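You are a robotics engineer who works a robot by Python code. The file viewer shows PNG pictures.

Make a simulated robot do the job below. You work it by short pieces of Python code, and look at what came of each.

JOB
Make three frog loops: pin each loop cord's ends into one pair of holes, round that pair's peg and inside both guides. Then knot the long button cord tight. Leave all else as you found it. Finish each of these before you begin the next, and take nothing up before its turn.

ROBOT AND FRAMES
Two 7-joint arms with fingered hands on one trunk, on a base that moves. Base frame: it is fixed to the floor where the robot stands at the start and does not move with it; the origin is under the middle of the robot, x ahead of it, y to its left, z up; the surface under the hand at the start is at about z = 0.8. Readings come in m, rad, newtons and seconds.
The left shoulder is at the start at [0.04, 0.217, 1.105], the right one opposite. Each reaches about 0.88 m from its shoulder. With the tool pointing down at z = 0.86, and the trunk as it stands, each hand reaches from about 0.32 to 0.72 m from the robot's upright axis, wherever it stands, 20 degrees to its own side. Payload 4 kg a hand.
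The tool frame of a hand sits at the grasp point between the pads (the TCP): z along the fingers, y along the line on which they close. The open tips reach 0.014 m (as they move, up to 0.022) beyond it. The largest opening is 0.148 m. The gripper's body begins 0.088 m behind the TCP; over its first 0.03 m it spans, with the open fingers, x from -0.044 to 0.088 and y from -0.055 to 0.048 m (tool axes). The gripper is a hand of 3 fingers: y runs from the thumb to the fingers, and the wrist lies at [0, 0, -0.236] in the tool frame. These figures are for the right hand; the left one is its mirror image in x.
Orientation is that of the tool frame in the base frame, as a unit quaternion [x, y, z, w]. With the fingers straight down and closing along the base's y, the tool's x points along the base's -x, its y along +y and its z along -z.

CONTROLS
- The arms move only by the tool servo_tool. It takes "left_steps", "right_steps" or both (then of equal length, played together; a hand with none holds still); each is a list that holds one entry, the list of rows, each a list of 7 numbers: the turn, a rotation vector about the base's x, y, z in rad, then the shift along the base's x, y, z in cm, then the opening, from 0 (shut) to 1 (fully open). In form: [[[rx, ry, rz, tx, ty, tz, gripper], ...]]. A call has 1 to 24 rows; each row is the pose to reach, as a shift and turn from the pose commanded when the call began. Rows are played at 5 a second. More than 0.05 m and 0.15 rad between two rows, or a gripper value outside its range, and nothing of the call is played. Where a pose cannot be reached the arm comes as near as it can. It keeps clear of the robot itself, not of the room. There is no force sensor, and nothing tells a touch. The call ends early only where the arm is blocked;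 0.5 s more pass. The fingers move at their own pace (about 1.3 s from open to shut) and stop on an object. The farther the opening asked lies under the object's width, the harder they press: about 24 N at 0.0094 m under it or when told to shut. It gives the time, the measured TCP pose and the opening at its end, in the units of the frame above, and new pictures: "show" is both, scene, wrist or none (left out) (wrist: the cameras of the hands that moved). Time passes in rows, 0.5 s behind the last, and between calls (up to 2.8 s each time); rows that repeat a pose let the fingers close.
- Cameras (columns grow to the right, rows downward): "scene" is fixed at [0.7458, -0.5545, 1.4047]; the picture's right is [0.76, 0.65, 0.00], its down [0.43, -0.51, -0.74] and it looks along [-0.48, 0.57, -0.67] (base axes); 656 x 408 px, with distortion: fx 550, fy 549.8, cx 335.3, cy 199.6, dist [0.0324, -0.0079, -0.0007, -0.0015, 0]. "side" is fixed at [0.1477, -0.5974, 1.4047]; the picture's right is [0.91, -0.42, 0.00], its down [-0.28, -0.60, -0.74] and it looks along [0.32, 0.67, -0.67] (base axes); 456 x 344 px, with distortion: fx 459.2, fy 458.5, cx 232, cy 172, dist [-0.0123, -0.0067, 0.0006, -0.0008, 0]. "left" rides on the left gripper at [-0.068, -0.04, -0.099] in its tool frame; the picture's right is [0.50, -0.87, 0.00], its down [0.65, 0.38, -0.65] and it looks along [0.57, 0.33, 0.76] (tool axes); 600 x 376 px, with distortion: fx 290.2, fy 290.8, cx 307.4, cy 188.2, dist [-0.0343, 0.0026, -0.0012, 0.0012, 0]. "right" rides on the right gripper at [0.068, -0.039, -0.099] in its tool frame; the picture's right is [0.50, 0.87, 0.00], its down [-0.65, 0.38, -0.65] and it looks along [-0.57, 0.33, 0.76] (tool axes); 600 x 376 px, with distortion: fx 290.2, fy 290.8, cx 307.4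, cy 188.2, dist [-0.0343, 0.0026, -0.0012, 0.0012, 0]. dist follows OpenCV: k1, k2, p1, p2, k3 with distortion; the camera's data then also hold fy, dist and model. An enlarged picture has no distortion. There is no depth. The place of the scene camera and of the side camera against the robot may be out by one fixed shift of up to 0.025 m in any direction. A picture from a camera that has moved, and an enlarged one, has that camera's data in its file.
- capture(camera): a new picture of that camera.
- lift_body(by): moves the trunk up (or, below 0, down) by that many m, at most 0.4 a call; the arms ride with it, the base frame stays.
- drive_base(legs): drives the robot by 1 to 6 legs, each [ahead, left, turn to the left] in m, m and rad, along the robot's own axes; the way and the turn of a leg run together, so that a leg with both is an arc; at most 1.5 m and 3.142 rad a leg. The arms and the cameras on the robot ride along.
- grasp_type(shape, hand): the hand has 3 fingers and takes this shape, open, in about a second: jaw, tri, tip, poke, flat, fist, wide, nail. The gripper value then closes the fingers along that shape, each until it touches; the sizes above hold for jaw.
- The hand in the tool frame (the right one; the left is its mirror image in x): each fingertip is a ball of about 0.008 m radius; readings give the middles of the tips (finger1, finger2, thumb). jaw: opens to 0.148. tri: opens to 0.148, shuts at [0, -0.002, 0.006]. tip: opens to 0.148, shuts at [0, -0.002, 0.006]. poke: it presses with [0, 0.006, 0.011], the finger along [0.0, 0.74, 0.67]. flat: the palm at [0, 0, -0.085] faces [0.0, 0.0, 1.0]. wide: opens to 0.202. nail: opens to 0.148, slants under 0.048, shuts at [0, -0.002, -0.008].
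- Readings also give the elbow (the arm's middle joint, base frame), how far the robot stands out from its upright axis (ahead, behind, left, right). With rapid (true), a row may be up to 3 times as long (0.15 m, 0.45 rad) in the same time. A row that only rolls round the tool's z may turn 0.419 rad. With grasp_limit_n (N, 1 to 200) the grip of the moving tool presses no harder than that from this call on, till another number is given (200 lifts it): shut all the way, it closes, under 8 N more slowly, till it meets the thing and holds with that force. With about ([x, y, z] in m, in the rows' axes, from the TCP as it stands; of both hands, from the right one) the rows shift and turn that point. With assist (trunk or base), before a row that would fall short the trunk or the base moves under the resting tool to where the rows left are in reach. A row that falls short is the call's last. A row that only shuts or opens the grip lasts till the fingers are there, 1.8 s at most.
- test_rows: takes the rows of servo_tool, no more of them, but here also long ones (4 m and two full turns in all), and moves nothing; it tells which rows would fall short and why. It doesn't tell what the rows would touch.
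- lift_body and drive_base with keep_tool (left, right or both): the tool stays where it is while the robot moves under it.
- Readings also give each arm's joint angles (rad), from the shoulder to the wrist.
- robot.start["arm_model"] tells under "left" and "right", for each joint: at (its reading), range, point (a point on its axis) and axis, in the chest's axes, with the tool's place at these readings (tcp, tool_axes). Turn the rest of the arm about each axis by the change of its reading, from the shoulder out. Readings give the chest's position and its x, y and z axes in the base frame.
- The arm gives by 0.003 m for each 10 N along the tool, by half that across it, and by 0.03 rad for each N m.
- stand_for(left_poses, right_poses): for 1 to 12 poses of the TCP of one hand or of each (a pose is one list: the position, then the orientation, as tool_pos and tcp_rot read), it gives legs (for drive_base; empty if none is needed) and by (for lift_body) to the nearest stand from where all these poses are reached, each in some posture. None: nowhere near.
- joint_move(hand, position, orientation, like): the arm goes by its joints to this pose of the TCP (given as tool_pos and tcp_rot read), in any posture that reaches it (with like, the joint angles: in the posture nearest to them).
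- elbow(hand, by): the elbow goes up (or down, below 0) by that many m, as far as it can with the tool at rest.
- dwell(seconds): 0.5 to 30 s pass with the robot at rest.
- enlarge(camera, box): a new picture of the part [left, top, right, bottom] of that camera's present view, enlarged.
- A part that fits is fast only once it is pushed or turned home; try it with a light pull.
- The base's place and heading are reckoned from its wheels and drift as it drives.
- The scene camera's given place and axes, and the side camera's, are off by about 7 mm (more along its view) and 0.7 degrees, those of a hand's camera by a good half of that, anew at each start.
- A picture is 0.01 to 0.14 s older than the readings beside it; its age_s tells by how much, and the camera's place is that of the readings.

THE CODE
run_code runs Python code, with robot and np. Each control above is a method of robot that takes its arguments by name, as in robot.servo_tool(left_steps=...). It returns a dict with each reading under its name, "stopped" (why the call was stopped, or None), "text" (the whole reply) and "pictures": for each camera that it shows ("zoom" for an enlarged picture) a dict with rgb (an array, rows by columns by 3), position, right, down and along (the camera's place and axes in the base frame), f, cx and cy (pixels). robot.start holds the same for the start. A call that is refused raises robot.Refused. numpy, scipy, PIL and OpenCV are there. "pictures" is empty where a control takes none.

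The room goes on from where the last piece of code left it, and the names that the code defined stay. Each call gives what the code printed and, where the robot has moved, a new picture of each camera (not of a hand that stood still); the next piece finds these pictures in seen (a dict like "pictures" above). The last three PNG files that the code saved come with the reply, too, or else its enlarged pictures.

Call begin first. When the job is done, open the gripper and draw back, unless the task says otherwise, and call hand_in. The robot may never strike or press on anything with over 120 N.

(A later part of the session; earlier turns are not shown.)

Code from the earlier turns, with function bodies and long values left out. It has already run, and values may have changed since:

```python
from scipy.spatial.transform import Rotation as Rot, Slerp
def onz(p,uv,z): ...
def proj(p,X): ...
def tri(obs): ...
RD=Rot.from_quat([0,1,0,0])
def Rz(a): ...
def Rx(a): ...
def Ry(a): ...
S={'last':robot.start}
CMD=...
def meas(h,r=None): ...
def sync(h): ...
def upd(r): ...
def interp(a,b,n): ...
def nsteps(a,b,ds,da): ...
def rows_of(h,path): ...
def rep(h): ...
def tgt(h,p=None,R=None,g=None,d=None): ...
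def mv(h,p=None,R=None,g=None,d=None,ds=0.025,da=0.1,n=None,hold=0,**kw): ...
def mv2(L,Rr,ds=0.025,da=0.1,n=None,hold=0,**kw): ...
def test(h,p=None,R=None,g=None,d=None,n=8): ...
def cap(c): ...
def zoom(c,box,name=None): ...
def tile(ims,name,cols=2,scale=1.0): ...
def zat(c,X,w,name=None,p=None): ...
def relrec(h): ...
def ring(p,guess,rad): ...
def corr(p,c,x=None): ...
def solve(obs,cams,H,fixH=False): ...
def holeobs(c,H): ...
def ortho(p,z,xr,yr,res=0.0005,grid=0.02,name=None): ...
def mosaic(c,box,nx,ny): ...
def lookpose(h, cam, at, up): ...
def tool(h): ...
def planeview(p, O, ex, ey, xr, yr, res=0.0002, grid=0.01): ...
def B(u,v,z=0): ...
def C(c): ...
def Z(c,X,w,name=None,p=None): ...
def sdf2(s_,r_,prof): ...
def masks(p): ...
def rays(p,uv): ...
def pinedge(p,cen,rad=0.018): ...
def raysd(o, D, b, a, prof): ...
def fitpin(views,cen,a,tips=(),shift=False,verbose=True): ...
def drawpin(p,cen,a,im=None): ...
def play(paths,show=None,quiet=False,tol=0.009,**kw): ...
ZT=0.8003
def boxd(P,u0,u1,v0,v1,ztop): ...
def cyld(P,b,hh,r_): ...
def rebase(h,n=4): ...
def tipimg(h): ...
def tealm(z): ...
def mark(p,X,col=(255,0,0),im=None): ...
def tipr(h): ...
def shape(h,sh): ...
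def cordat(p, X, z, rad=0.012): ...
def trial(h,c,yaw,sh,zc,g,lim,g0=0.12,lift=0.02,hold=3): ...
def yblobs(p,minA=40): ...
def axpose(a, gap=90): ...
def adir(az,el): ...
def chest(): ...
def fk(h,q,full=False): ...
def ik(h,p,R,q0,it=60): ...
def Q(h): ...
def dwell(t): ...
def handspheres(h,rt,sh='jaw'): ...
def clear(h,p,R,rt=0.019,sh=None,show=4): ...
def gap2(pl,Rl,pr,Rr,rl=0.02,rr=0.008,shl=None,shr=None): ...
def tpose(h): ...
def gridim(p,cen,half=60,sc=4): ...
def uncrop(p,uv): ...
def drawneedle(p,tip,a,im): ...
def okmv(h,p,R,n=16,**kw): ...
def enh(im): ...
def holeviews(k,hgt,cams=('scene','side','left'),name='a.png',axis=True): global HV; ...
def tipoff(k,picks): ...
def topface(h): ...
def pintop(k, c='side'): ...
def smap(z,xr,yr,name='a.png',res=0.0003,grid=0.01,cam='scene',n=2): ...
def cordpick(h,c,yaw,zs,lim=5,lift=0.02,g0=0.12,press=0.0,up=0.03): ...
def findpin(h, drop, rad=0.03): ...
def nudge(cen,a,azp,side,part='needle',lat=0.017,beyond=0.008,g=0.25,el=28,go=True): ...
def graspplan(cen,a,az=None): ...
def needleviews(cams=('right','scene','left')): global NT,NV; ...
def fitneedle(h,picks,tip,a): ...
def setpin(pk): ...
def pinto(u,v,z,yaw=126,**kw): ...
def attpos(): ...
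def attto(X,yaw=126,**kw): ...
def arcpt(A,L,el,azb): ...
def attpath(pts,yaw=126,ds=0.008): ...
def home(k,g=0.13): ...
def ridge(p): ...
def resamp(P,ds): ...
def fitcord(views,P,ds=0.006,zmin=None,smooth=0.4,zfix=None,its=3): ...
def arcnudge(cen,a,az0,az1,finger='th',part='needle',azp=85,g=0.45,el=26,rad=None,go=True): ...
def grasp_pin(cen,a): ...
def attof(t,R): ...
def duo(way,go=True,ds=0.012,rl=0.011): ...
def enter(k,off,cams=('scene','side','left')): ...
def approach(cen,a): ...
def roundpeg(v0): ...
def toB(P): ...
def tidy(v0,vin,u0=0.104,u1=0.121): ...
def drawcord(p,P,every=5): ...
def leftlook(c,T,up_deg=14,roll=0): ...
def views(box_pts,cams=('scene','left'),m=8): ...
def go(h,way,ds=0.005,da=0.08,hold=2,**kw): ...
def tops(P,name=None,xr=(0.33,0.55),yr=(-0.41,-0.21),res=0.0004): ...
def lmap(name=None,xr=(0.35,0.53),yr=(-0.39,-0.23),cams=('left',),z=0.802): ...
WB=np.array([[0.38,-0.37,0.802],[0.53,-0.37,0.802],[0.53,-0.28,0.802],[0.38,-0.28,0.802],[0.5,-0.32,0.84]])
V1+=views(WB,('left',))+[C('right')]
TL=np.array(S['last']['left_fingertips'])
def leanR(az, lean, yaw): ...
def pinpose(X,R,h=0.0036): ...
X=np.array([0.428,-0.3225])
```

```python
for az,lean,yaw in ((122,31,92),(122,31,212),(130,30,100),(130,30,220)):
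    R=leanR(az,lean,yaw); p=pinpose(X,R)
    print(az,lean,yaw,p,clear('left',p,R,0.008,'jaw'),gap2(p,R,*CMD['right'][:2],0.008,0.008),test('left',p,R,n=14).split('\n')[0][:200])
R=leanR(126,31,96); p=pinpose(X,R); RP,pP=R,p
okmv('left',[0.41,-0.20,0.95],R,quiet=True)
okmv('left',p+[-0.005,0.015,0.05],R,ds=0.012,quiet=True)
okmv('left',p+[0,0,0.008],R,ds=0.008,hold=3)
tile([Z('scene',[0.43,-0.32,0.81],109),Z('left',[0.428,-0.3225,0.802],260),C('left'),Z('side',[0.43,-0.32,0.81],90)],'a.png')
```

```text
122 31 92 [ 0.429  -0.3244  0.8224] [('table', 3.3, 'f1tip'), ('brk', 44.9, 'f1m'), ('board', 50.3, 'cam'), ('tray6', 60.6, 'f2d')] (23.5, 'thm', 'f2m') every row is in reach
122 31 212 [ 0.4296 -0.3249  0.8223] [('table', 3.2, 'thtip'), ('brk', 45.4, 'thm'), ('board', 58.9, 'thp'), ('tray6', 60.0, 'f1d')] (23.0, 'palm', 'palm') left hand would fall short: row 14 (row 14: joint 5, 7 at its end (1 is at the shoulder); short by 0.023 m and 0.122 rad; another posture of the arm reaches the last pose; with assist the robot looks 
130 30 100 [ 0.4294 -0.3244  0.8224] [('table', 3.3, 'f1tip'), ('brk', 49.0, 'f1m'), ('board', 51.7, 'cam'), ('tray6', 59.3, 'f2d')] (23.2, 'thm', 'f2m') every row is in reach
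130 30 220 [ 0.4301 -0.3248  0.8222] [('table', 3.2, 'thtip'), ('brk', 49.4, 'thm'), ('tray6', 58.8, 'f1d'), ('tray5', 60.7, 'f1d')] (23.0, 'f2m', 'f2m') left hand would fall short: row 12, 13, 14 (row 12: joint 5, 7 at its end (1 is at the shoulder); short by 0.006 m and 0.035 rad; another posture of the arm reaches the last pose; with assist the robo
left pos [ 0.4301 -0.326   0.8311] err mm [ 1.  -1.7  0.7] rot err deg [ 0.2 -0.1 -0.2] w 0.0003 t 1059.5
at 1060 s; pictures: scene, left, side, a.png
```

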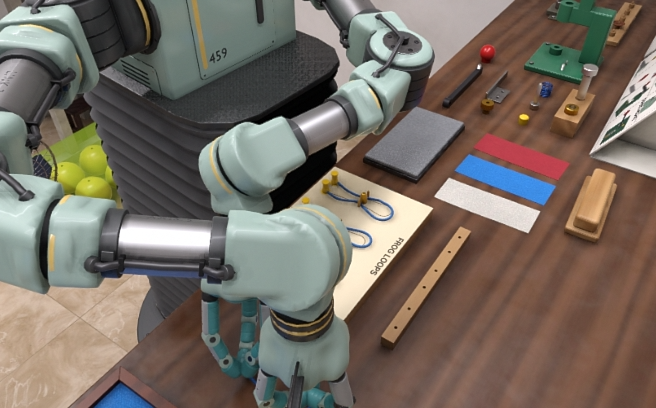

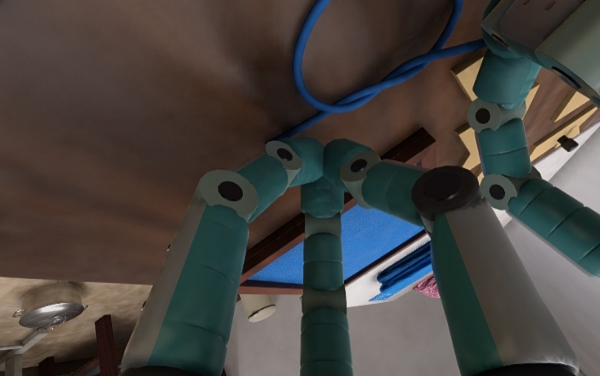

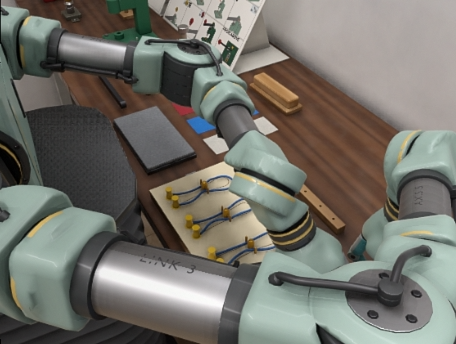

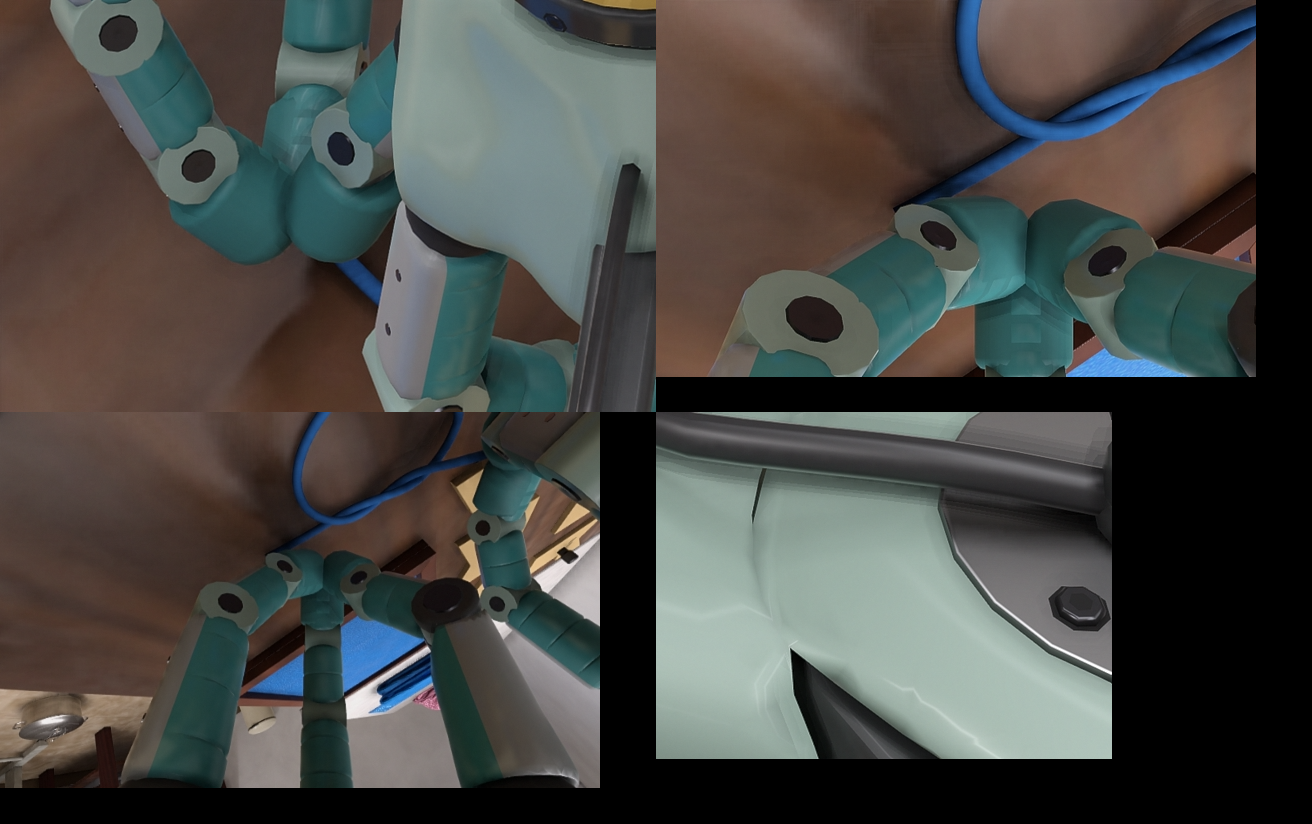

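```python
z=Z('left',[0.428,-0.3225,0.802],260)
c,az=cordat(z,[0.428,-0.3225],0.8021,rad=0.006); pm,Rm=meas('left'); tips=pm+Rm.apply(np.array(S['last']['left_fingertips'])); print(c,az,tips)
d=np.r_[c[:2]-tips[0][:2],0]; print(d)
p1=CMD['left'][0]+d
mv('left',p1+[0,0,-0.005],ds=0.003,hold=1)
for k in range(3):
    mv('left',d=[0,0,-0.0022],ds=0.002,hold=1); pm,Rm=meas('left'); print(pm+Rm.apply(np.array(S['last']['left_fingertips']))[0])
tile([Z('scene',[0.43,-0.32,0.81],109),Z('left',[0.428,-0.3225,0.802],260)],'a.png')
```

```text
[ 0.4283 -0.3204  0.8021] 173.17806678059233 [[ 0.429  -0.3241  0.8221]
 [ 0.4293 -0.3336  0.826 ]
 [ 0.4387 -0.3273  0.8277]]
[-0.0007  0.0037  0.    ]
left pos [ 0.4282 -0.3217  0.8273] err mm [-0.2 -1.1  1.9] rot err deg [-0.1 -0.1 -0.2] w 0.0003 t 1060.5
left pos [ 0.4276 -0.3217  0.8242] err mm [-0.8 -1.1  1. ] rot err deg [ 0.  -0.1 -0. ] w 0.0003 t 1061.1
[ 0.4265 -0.3199  0.8152]
left pos [ 0.4281 -0.3216  0.8226] err mm [-0.3 -1.   1.6] rot err deg [ 0.  -0.1 -0. ] w 0.0003 t 1062.0
[ 0.427  -0.3198  0.8136]
left pos [ 0.4272 -0.322   0.8204] err mm [-1.2 -1.4  1.6] rot err deg [-0.1 -0.1 -0.2] w 0.0003 t 1062.6
[ 0.4261 -0.3202  0.8114]
at 1063 s; pictures: scene, left, side, a.png
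```

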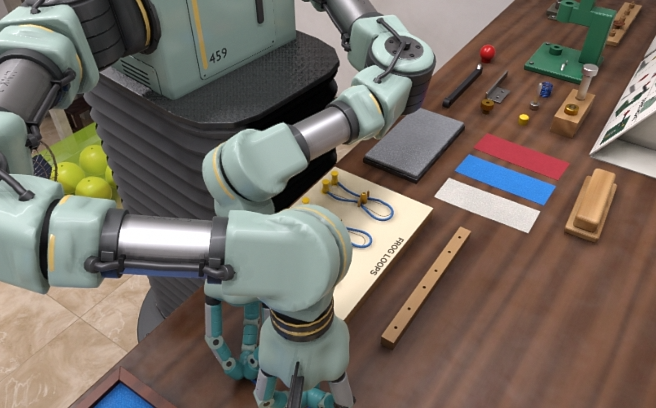

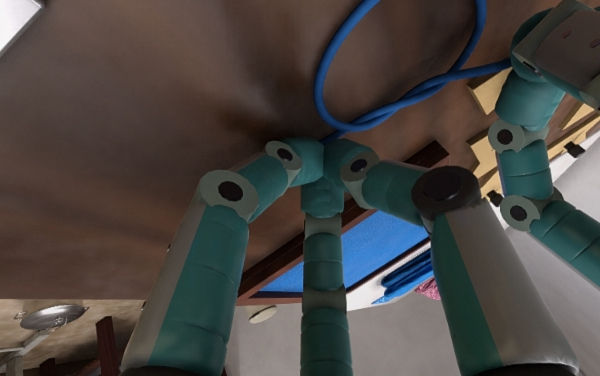

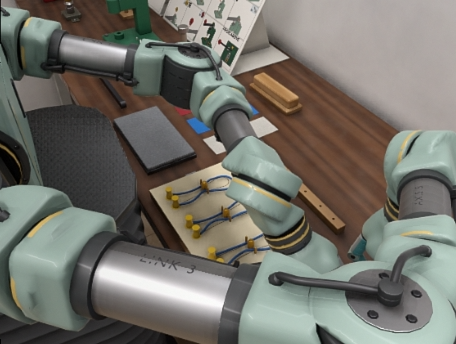

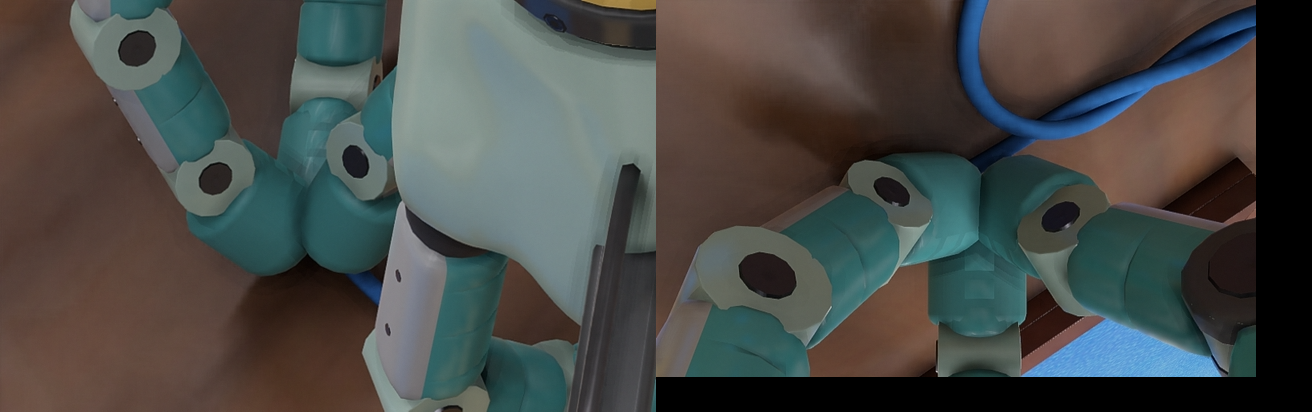

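```python
mv('left',d=[0,0,-0.0025],ds=0.002,hold=1); pm,Rm=meas('left'); print(pm+Rm.apply(np.array(S['last']['left_fingertips']))[0])
l0=C('left')
go('right',[([0.543,-0.303,0.828],88)],ds=0.003,da=0.06)
l1=C('left'); tile([l0,l1,C('right'),Z('scene',[0.46,-0.31,0.81],140)],'a.png')
```

```text
left pos [ 0.4277 -0.3211  0.8181] err mm [-0.7 -0.5  1.8] rot err deg [-0.1 -0.1 -0.2] w 0.0003 t 1063.5
[ 0.4267 -0.3197  0.81  ]
right pos [ 0.5419 -0.3034  0.8272] err mm [-1.1 -0.4 -0.8] rot err deg [-0.  -0.3 -0.4] w 0.0001 t 1065.9
at 1066 s; pictures: scene, right, side, a.png
```

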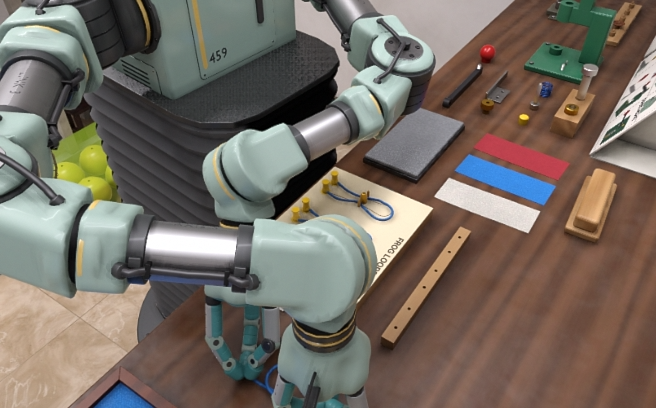

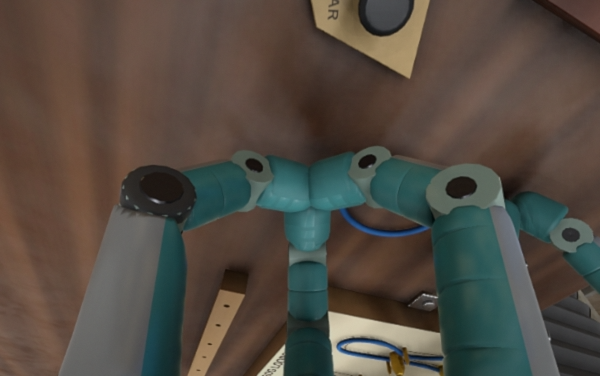

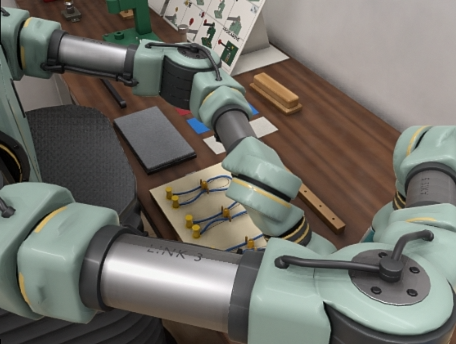

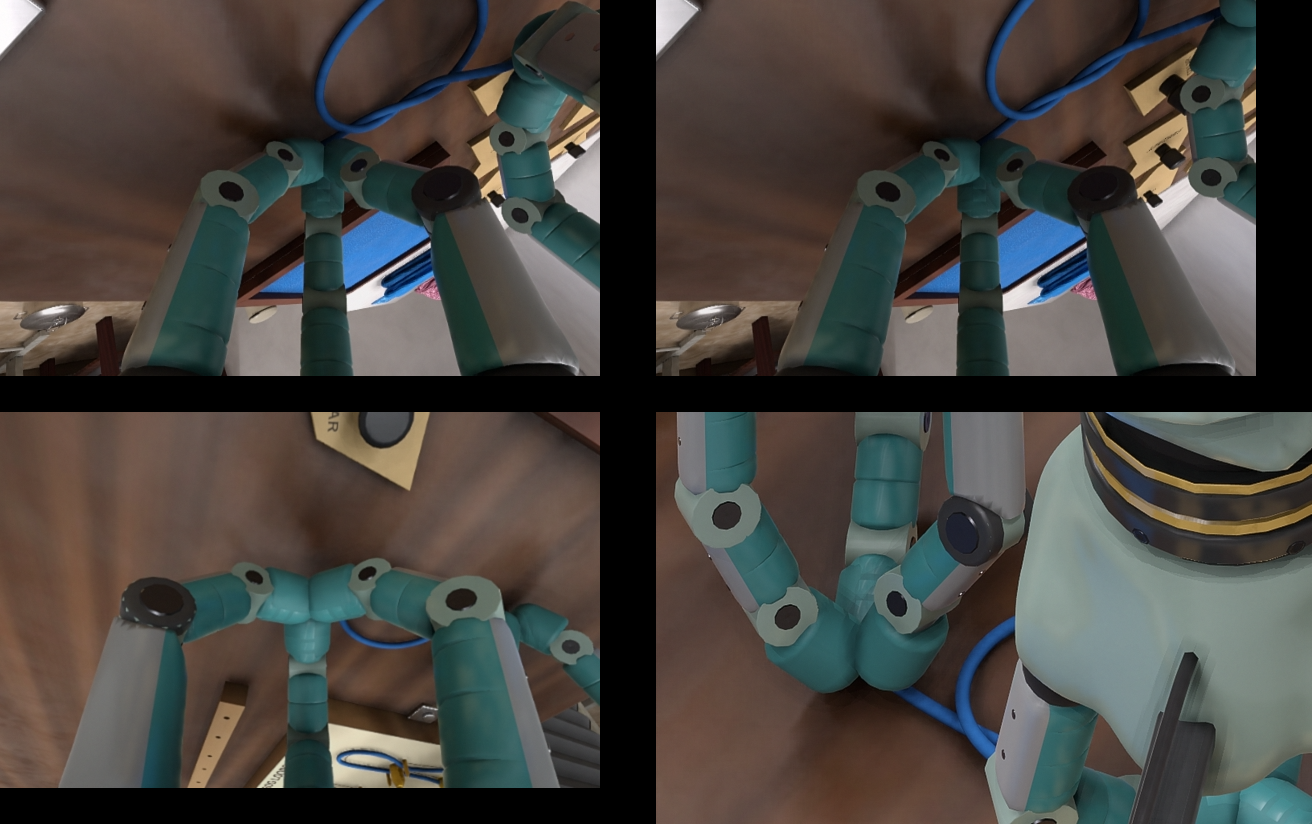

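```python
go('right',[([0.57,-0.297,0.824],85),([0.598,-0.290,0.820],82)],ds=0.003,da=0.06)
l1=C('left'); tile([l1,C('right'),Z('scene',[0.47,-0.31,0.81],140),Z('side',[0.47,-0.31,0.81],120)],'a.png')
```

```text
right pos [ 0.5973 -0.2916  0.8187] err mm [-0.7 -1.6 -1.3] rot err deg [ 0.4 -0.3 -0. ] w 0.0001 t 1070.4
at 1070 s; pictures: scene, right, side, a.png
```

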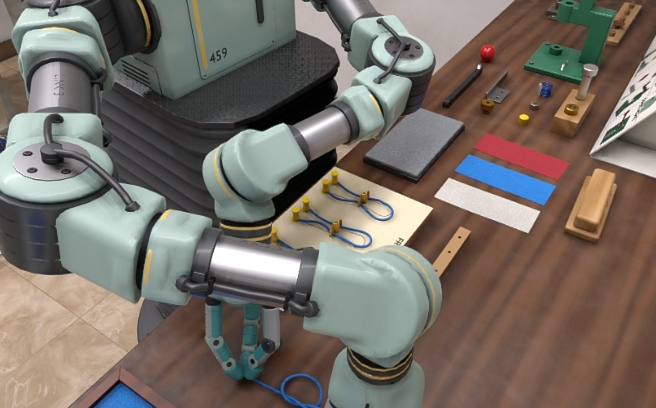

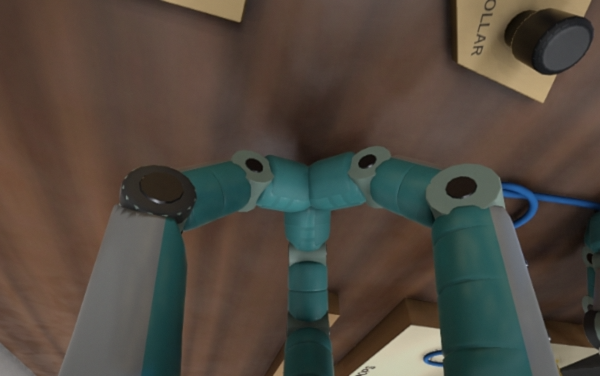

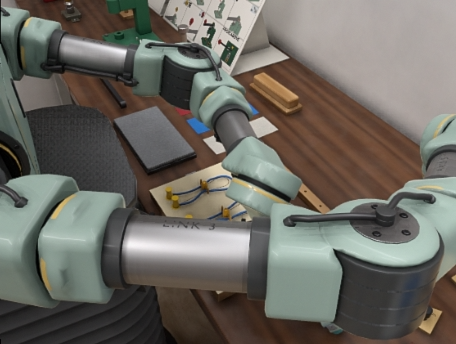

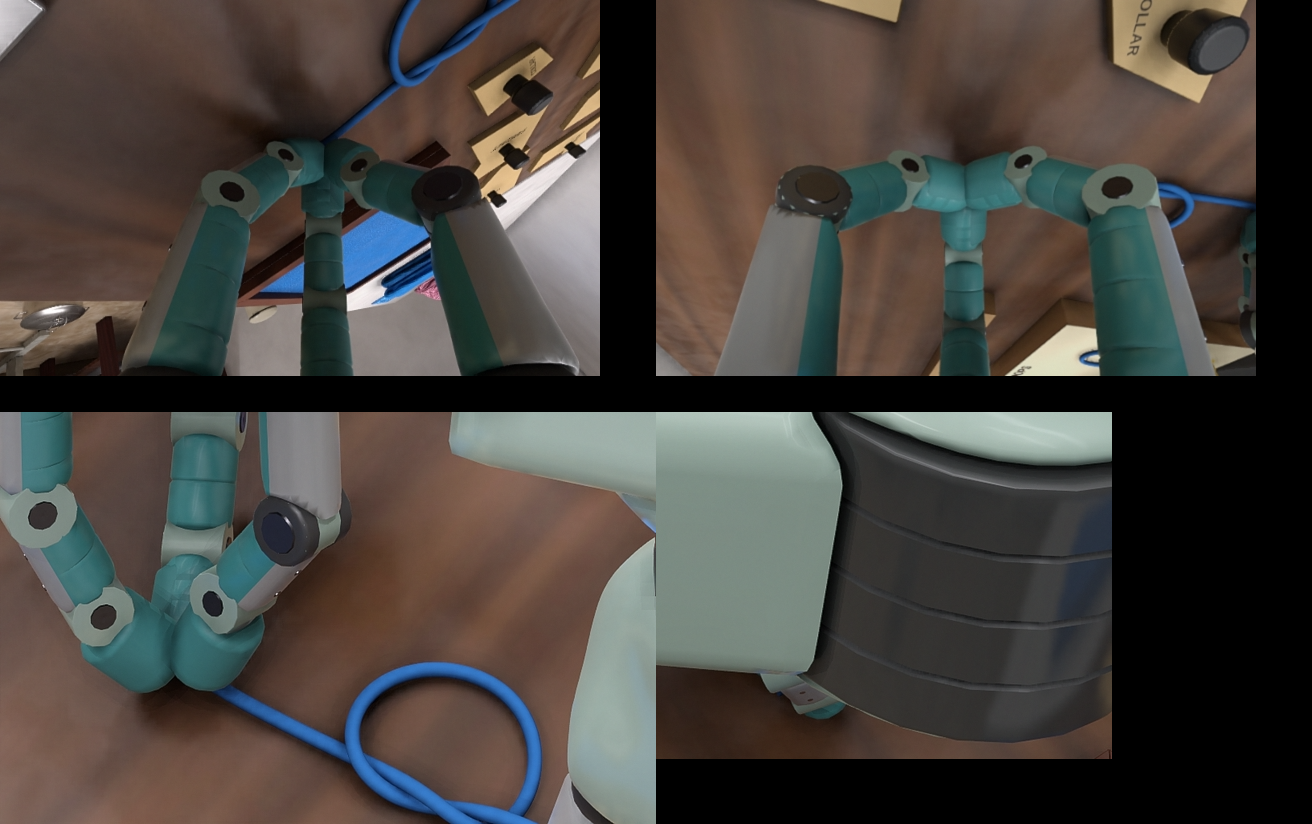

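```python
mv('left',d=[0,0.002,0.012],ds=0.003,quiet=True)
mv('left',[0.41,-0.24,0.93],RP,ds=0.02,quiet=True)
okmv('left',[0.47,0.06,1.0],Rx(-18)*Rz(120)*RD,g=0.6,quiet=True)
shape('left','nail')
for p,yaw in (([0.61,-0.02,0.815],150),([0.60,0.0,0.815],150),([0.62,-0.04,0.815],150)):
    print(p,test('right',p,Rz(yaw)*RD,n=12).split('\n')[0][:150]); print('  L',test('left',np.array(p)-[0,0,0.014],Rz(90)*RD,n=12).split('\n')[0][:150])
M=smap(0.802,(0.38,0.72),(-0.36,0.12),'a.png',res=0.0005,grid=0.02)
```

```text
[0.61, -0.02, 0.815] every row is in reach
  L every row is in reach
[0.6, 0.0, 0.815] every row is in reach
  L every row is in reach
[0.62, -0.04, 0.815] every row is in reach
  L every row is in reach
at 1078 s; pictures: scene, left, side, a.png
```

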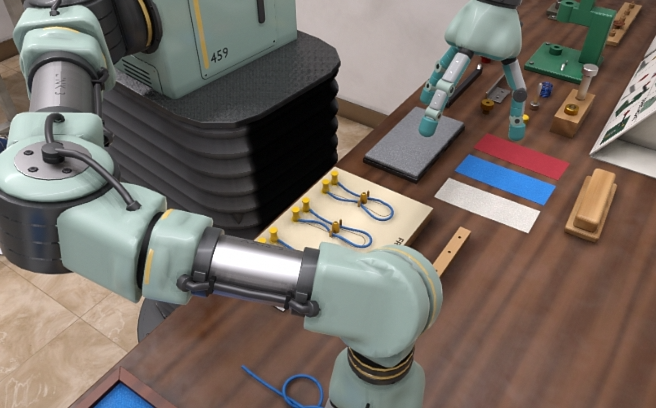

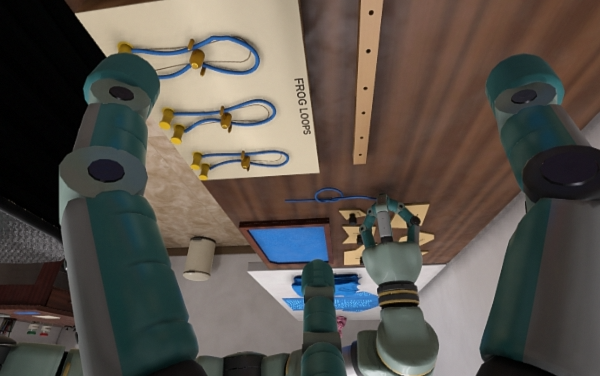

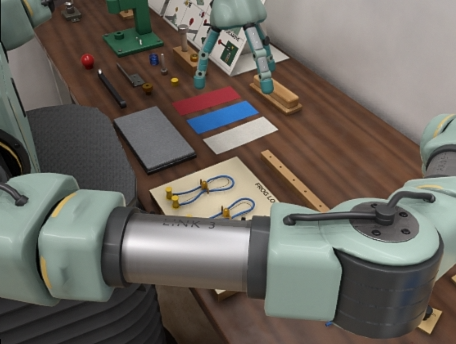

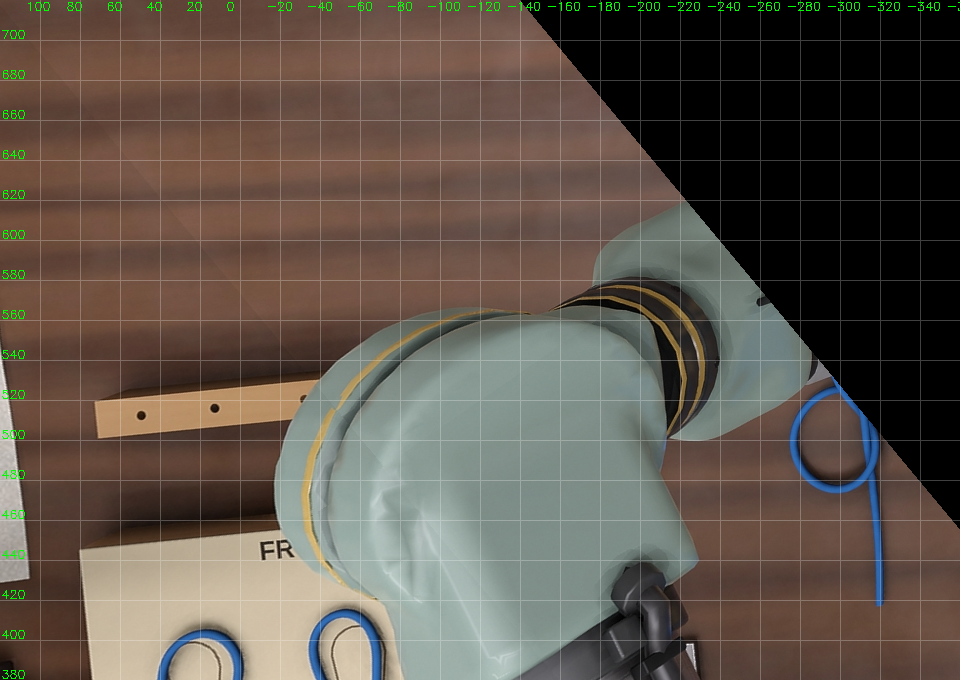

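```python
okmv('left',[0.47,0.15,1.0],Rx(-18)*Rz(120)*RD,g=0.12,quiet=True)
print(test('right',[0.66,-0.21,0.825],Rz(140)*RD).split('\n')[0][:150])
go('right',[([0.64,-0.268,0.825],105),([0.66,-0.21,0.825],140),([0.652,-0.12,0.825],165),([0.63,-0.03,0.822],175),([0.625,-0.015,0.815],175)],ds=0.008,da=0.08)
tile([Z('scene',[0.62,-0.12,0.81],250),Z('side',[0.62,-0.12,0.81],170)],'a.png')
```

```text
every row is in reach
right pos [ 0.6241 -0.0158  0.8135] err mm [-0.9 -0.8 -1.5] rot err deg [ 0.2 -0.1 -0.4] w 0.0001 t 1090.2
at 1090 s; pictures: scene, right, left, side, a.png
```

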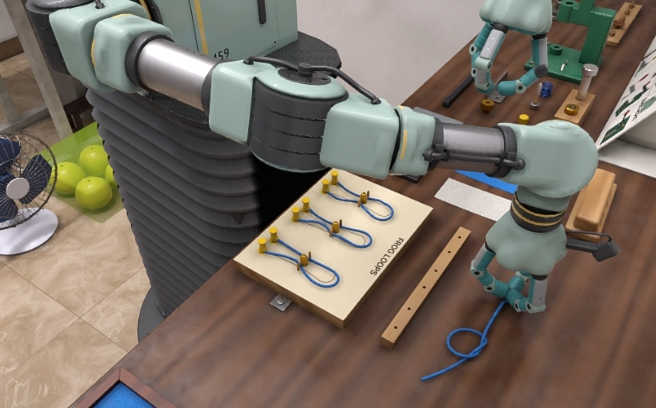

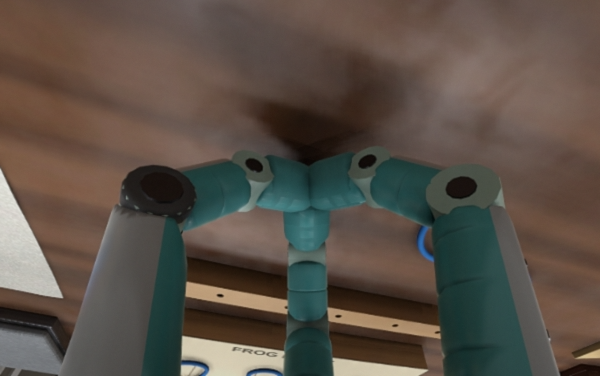

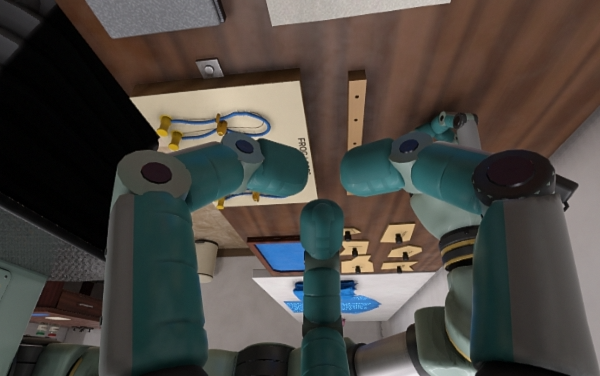

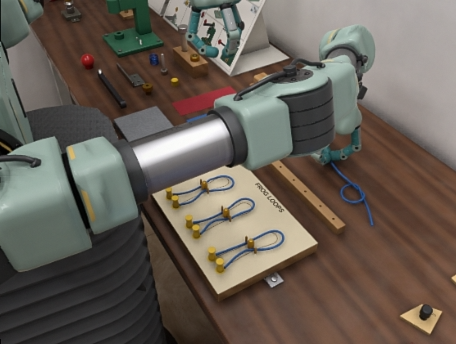

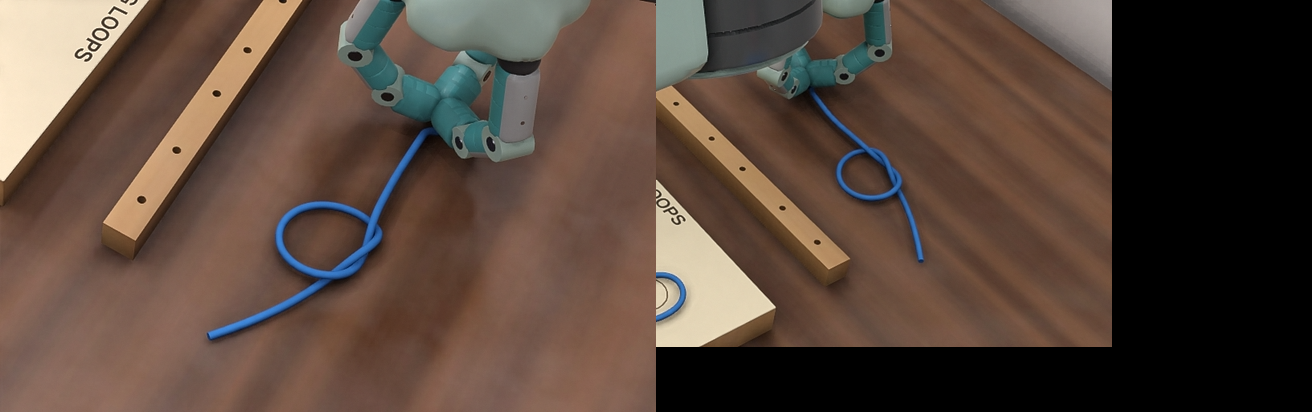

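```python
mv('right',d=[0,0,-0.007],ds=0.003,quiet=True)
mv('right',g=0.12,hold=4,quiet=True)
mv('right',d=[0,0,0.05],ds=0.008,quiet=True)
go('right',[([0.58,-0.25,0.93],110),([0.50,-0.40,0.98],70)],ds=0.025,da=0.12)
M=smap(0.802,(0.53,0.69),(-0.23,0.04),'a.png',res=0.00025,grid=0.01)
Vs=views(np.array([[0.57,-0.21,0.802],[0.66,-0.21,0.802],[0.66,0.01,0.802],[0.57,0.01,0.802]]),('scene','side')); tile(Vs,'b.png')
```

```text
right pos [ 0.499  -0.3989  0.9786] err mm [-1.   1.1 -1.4] rot err deg [ 0.3 -0.2 -0.5] w 0.0178 t 1100.1
at 1100 s; pictures: scene, right, side, a.png, b.png
```

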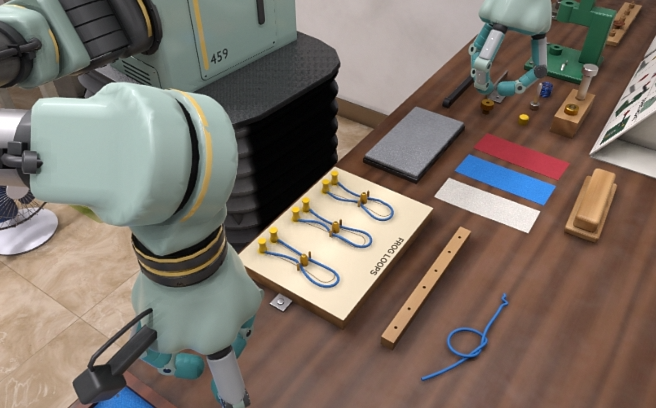

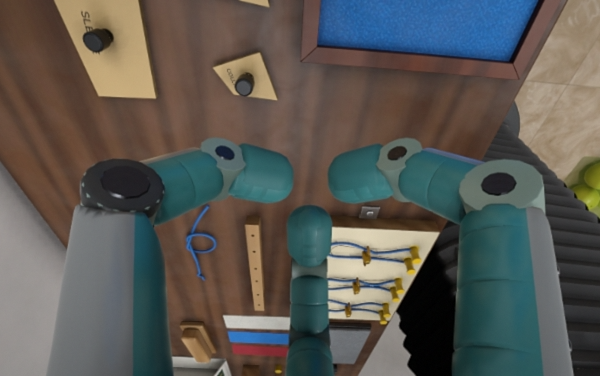

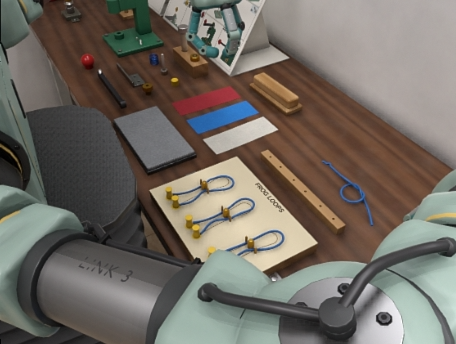

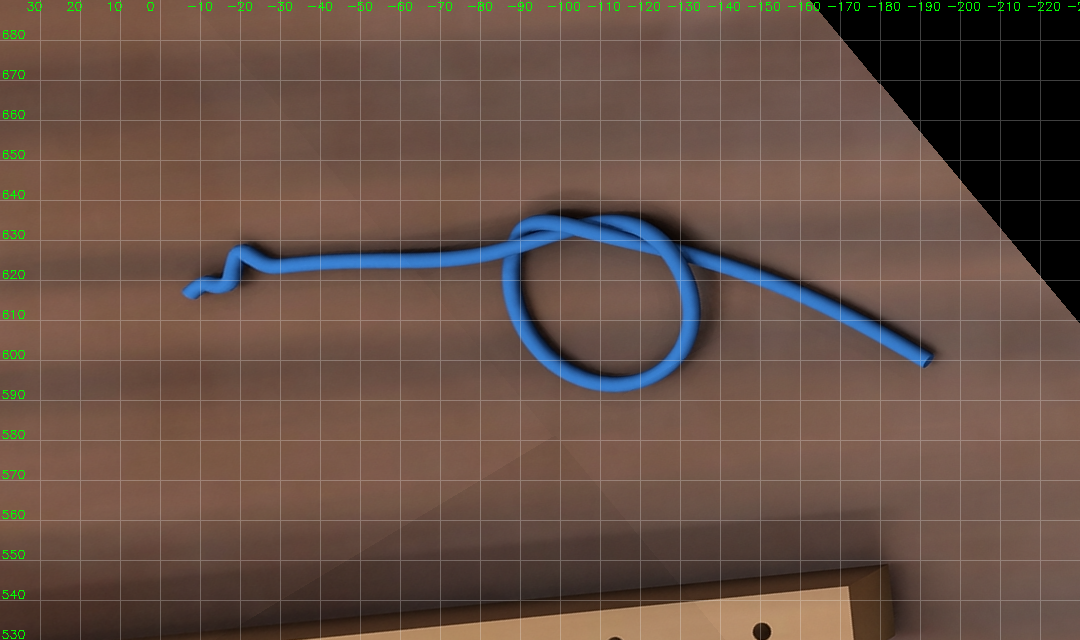

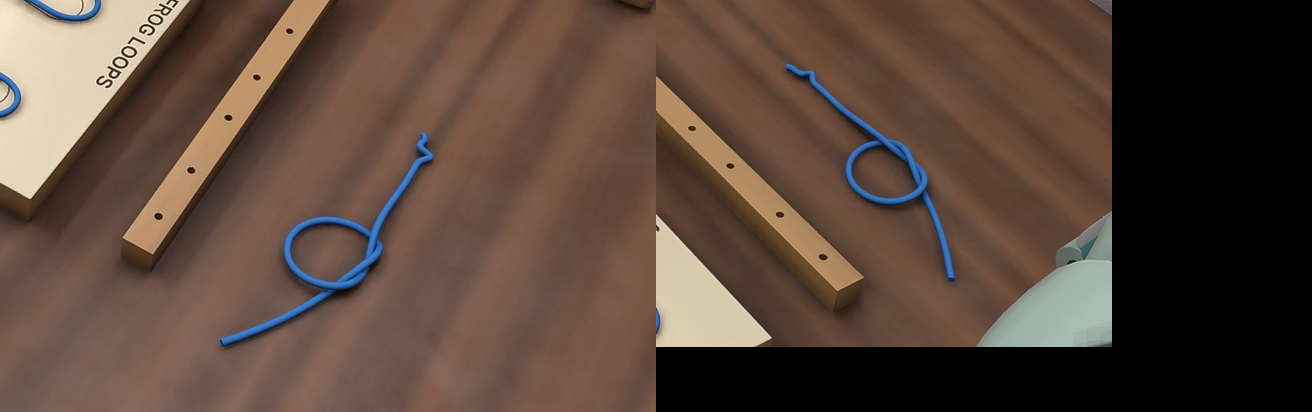

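```python
cA,azA=cordat(Vs[0],[0.6235,-0.036],0.802,rad=0.007); cB,azB=cordat(Vs[0],[0.609,-0.173],0.802,rad=0.008); print(cA,azA,cB,azB,cordat(Vs[1],[0.6235,-0.036],0.802,rad=0.007),cordat(Vs[1],[0.609,-0.173],0.802,rad=0.008))
okmv('left',[0.58,0.0,0.93],Rz(azA+60)*RD,g=0.12,quiet=True)
okmv('left',[cA[0],cA[1],0.84],Rz(azA+60)*RD,g=0.12,hold=2)
z=Z('left',cA,200); cA2,az2=cordat(z,cA,0.802,rad=0.006); print(cA2,az2)
tile([mark(z,[cA]) if False else z,Z('scene',cA+[0,0,0.015],120)],'a.png')
```

```text
[ 0.6241 -0.0359  0.802 ] 94.84218735590682 [ 0.6101 -0.1736  0.802 ] 62.72830344975328 (array([ 0.6236, -0.036 ,  0.802 ]), np.float64(94.10358969597172)) (array([ 0.6096, -0.1733,  0.802 ]), np.float64(62.594294728696966))
left pos [ 0.6246 -0.0387  0.8418] err mm [ 0.5 -2.8  1.8] rot err deg [ 0.2  0.1 -0. ] w 0.0182 t 1104.8
[ 0.6217 -0.0361  0.802 ] 94.60543857979495
at 1105 s; pictures: scene, left, side, a.png
```

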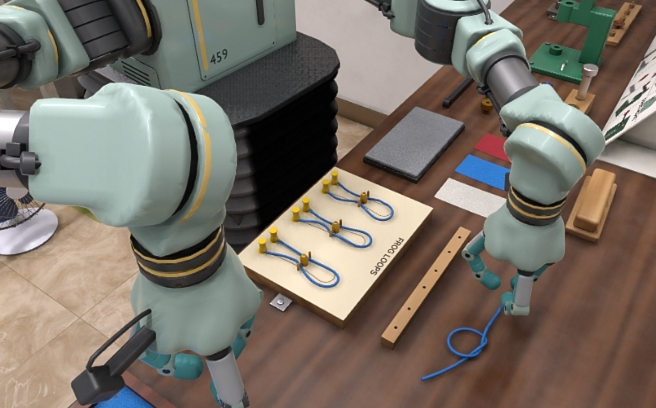

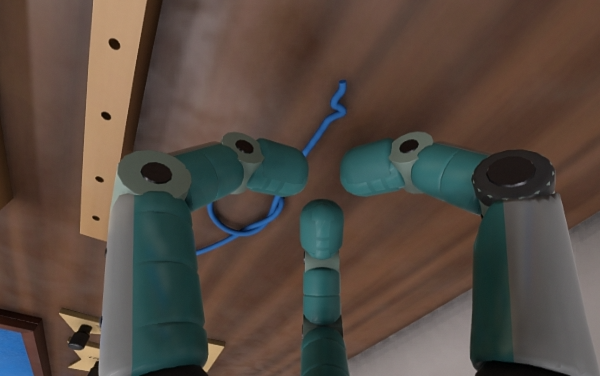

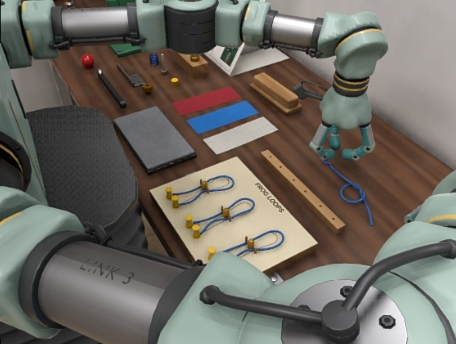

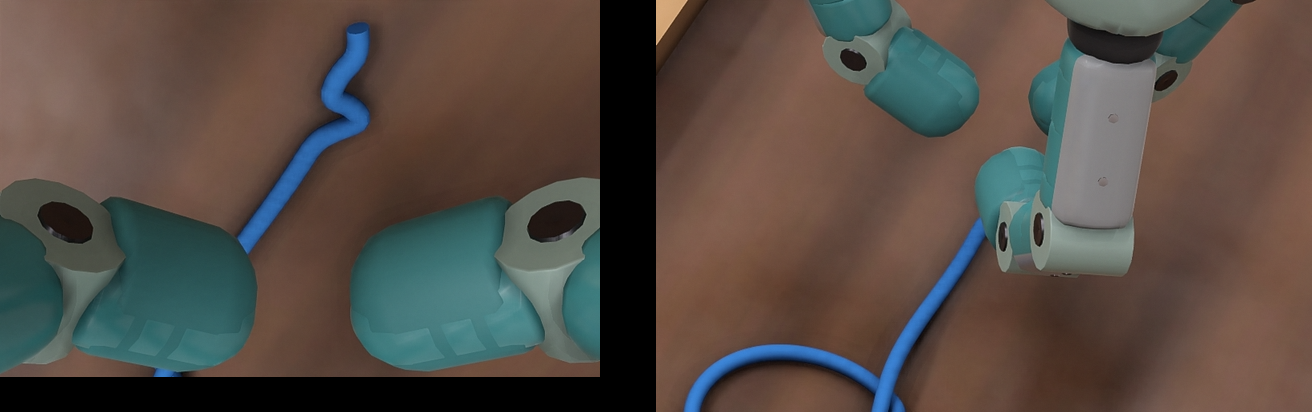

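```python
yL=154
cordpick('left',np.array([0.6230,-0.0405,0.802]),yL,ZT,lift=0.012,g0=0.12,press=0.001)
go('left',[([0.622,-0.030,0.826],leanR(110,14,yL))],ds=0.004,da=0.05)
s=Z('scene',[0.615,-0.10,0.81],200); tile([s,C('left')],'a.png')
cB,azB=cordat(s,[0.611,-0.165],0.802,rad=0.008); print(cB,azB)
```

```text
[('table', -2.3, 'f1tip'), ('rack', 27.8, 'f1m'), ('board', 90.2, 'f1m'), ('brk', 174.5, 'f1m')]
offset [-1.7295 -0.0411  0.4466]
z 0.7999 0.8026 [6.4 7.8 7.1] [-6.8 -7.5 -7. ] 0.0
left pos [ 0.6215 -0.0298  0.8278] err mm [-0.5  0.2  1.8] rot err deg [ 0.2 -0.1 -0.2] w 0.0 t 1112.6
[ 0.6092 -0.1642  0.802 ] 66.10377345720362
at 1113 s; pictures: scene, left, side, a.png
```

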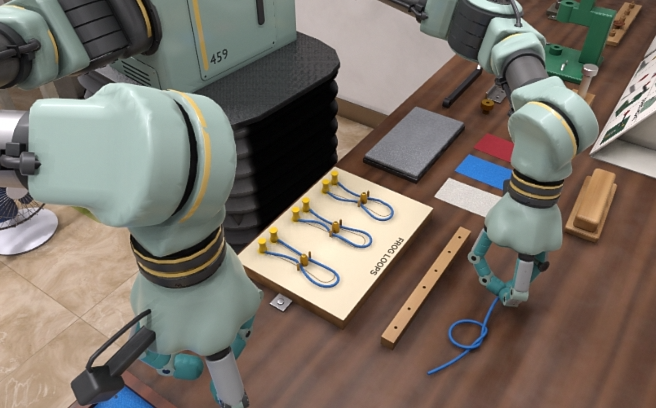

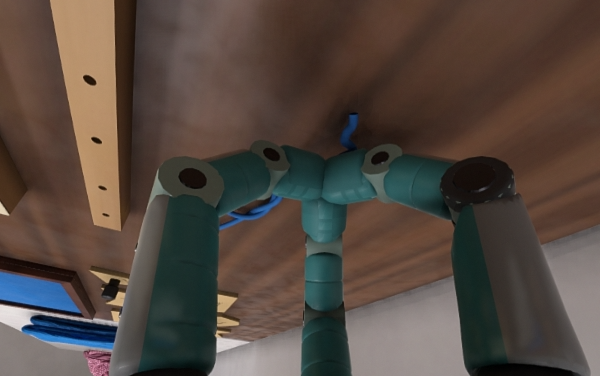

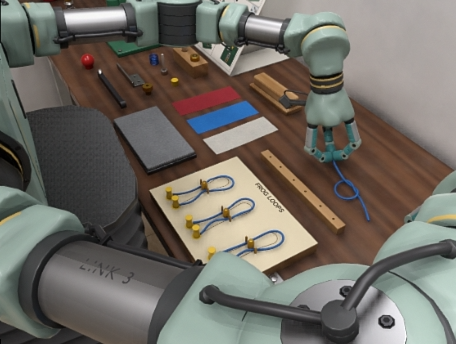

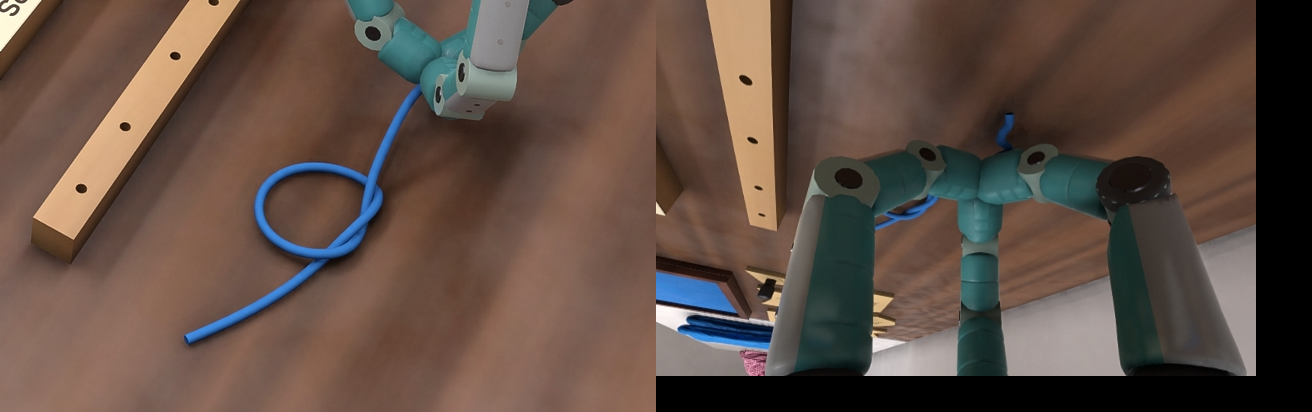

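```python
Ne=onz(s,(187,341),0.802); print(Ne)
cB,azB=cordat(s,Ne+0.024*np.array([np.cos(np.radians(66)),np.sin(np.radians(66)),0]),0.802,rad=0.008); print(cB,azB)
Rb=Rz(azB)*RD; print(gap2(*CMD['left'][:2],cB,Rb,0.008,0.017),gap2(*CMD['left'][:2],cB+[0,0,0.06],Rb,0.008,0.017))
okmv('right',[0.59,-0.23,0.90],Rb,g=0.12,quiet=True)
cordpick('right',cB,azB,ZT,lift=0.012,g0=0.12)
mv('right',d=[0.002,-0.012,0.012],ds=0.004,hold=1)
tile([Z('scene',[0.615,-0.10,0.81],200),Z('side',[0.615,-0.10,0.81],150)],'a.png')
```

```text
[ 0.6019 -0.181   0.802 ]
[ 0.6115 -0.159   0.802 ] 67.35104729774842
(39.0, 'f2m', 'f2m') (39.0, 'f2p', 'f2m')
[('table', -1.3, 'f1tip'), ('rack', 16.6, 'f1m'), ('board', 75.6, 'f1m'), ('knob', 138.0, 'cam')]
offset [-1.5885 -0.017  -1.2389]
z 0.7995 0.8026 [7.4 8.8 6.8] [-6.2 -5.3 -6.3] 0.0
right pos [ 0.611  -0.1698  0.8238] err mm [-0.6  0.4 -1.7] rot err deg [ 0.1 -0.3 -0.2] w 0.0 t 1123.2
at 1123 s; pictures: scene, right, side, a.png
```

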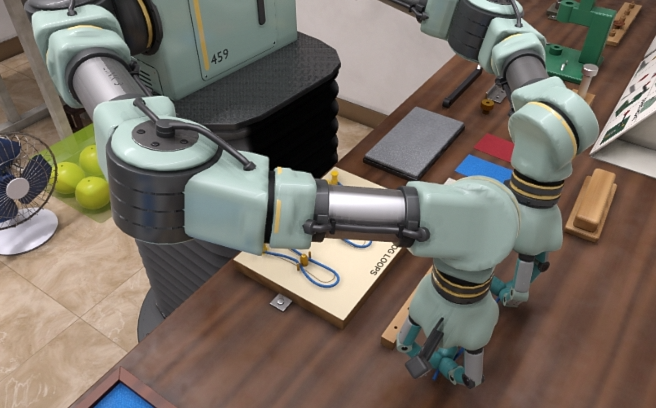

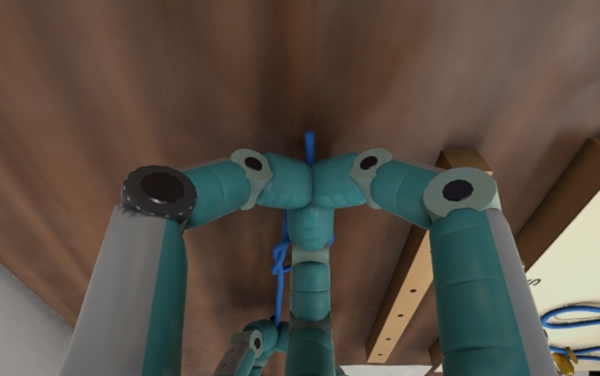

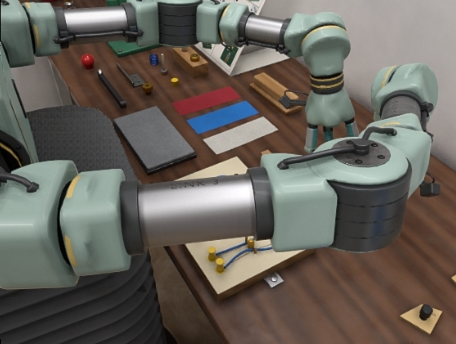

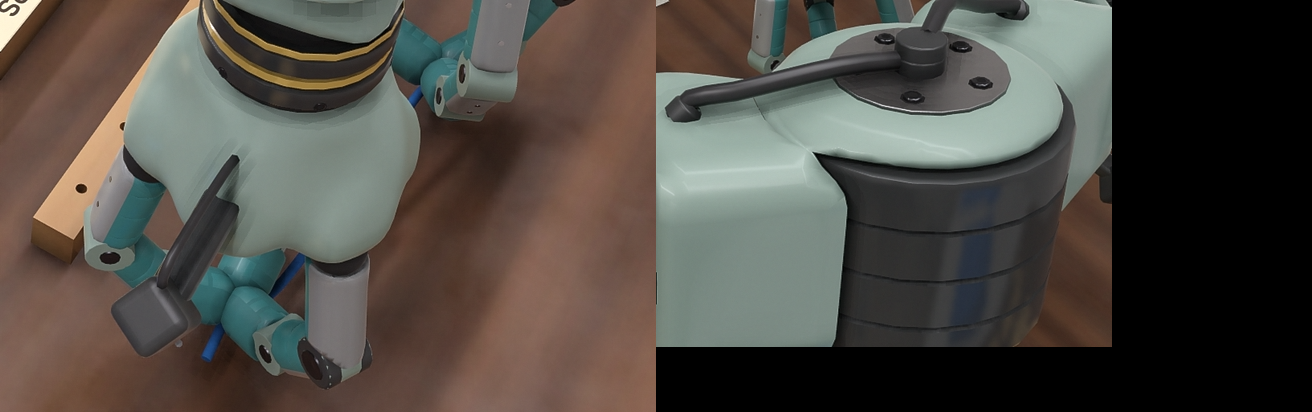

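```python
KM=np.array([0.575,-0.095,0.88]); KD=np.array([np.cos(np.radians(62)),np.sin(np.radians(62)),0])
RLk=leanR(62,10,122); RRk=leanR(242,10,62)
def span(D,**kw):
    r_=mv2([KM+KD*D/2,RLk,0],[KM-KD*D/2,RRk,0],quiet=True,**kw)
    a,b=meas('left')[0],meas('right')[0]; print('asked %.1f read %.1f'%(D*1000,np.linalg.norm(a-b)*1000),tipr('left'),tipr('right')); return r_
print(test('left',KM+KD*0.13,RLk).split('\n')[0],test('right',KM-KD*0.13,RRk).split('\n')[0])
mv2(tgt('left',d=[0,0,0.04]),tgt('right',d=[0,0,0.04]),ds=0.006,quiet=True,grasp_limit_n=12)
span(0.16,ds=0.006,da=0.05,hold=1)
ims=[Z('scene',KM,220)]
span(0.19,ds=0.002,hold=2,grasp_limit_n=30)
ims+=[Z('scene',KM,220),C('left'),C('right')]; tile(ims,'a.png')
```

```text
every row is in reach every row is in reach
asked 160.0 read 159.3 (array([7.1, 6.5, 6.2]), array([-7.1, -7.5, -7.3]), 0.0) (array([7.4, 6.5, 6.9]), array([-6.2, -5.9, -6.3]), 0.0)
asked 190.0 read 188.9 (array([5.6, 5.7, 5.5]), array([-8. , -7.5, -8.7]), 0.0) (array([7.4, 4.5, 5.4]), array([-6.2, -6.8, -5.8]), 0.0)
at 1131 s; pictures: scene, right, left, side, a.png
```

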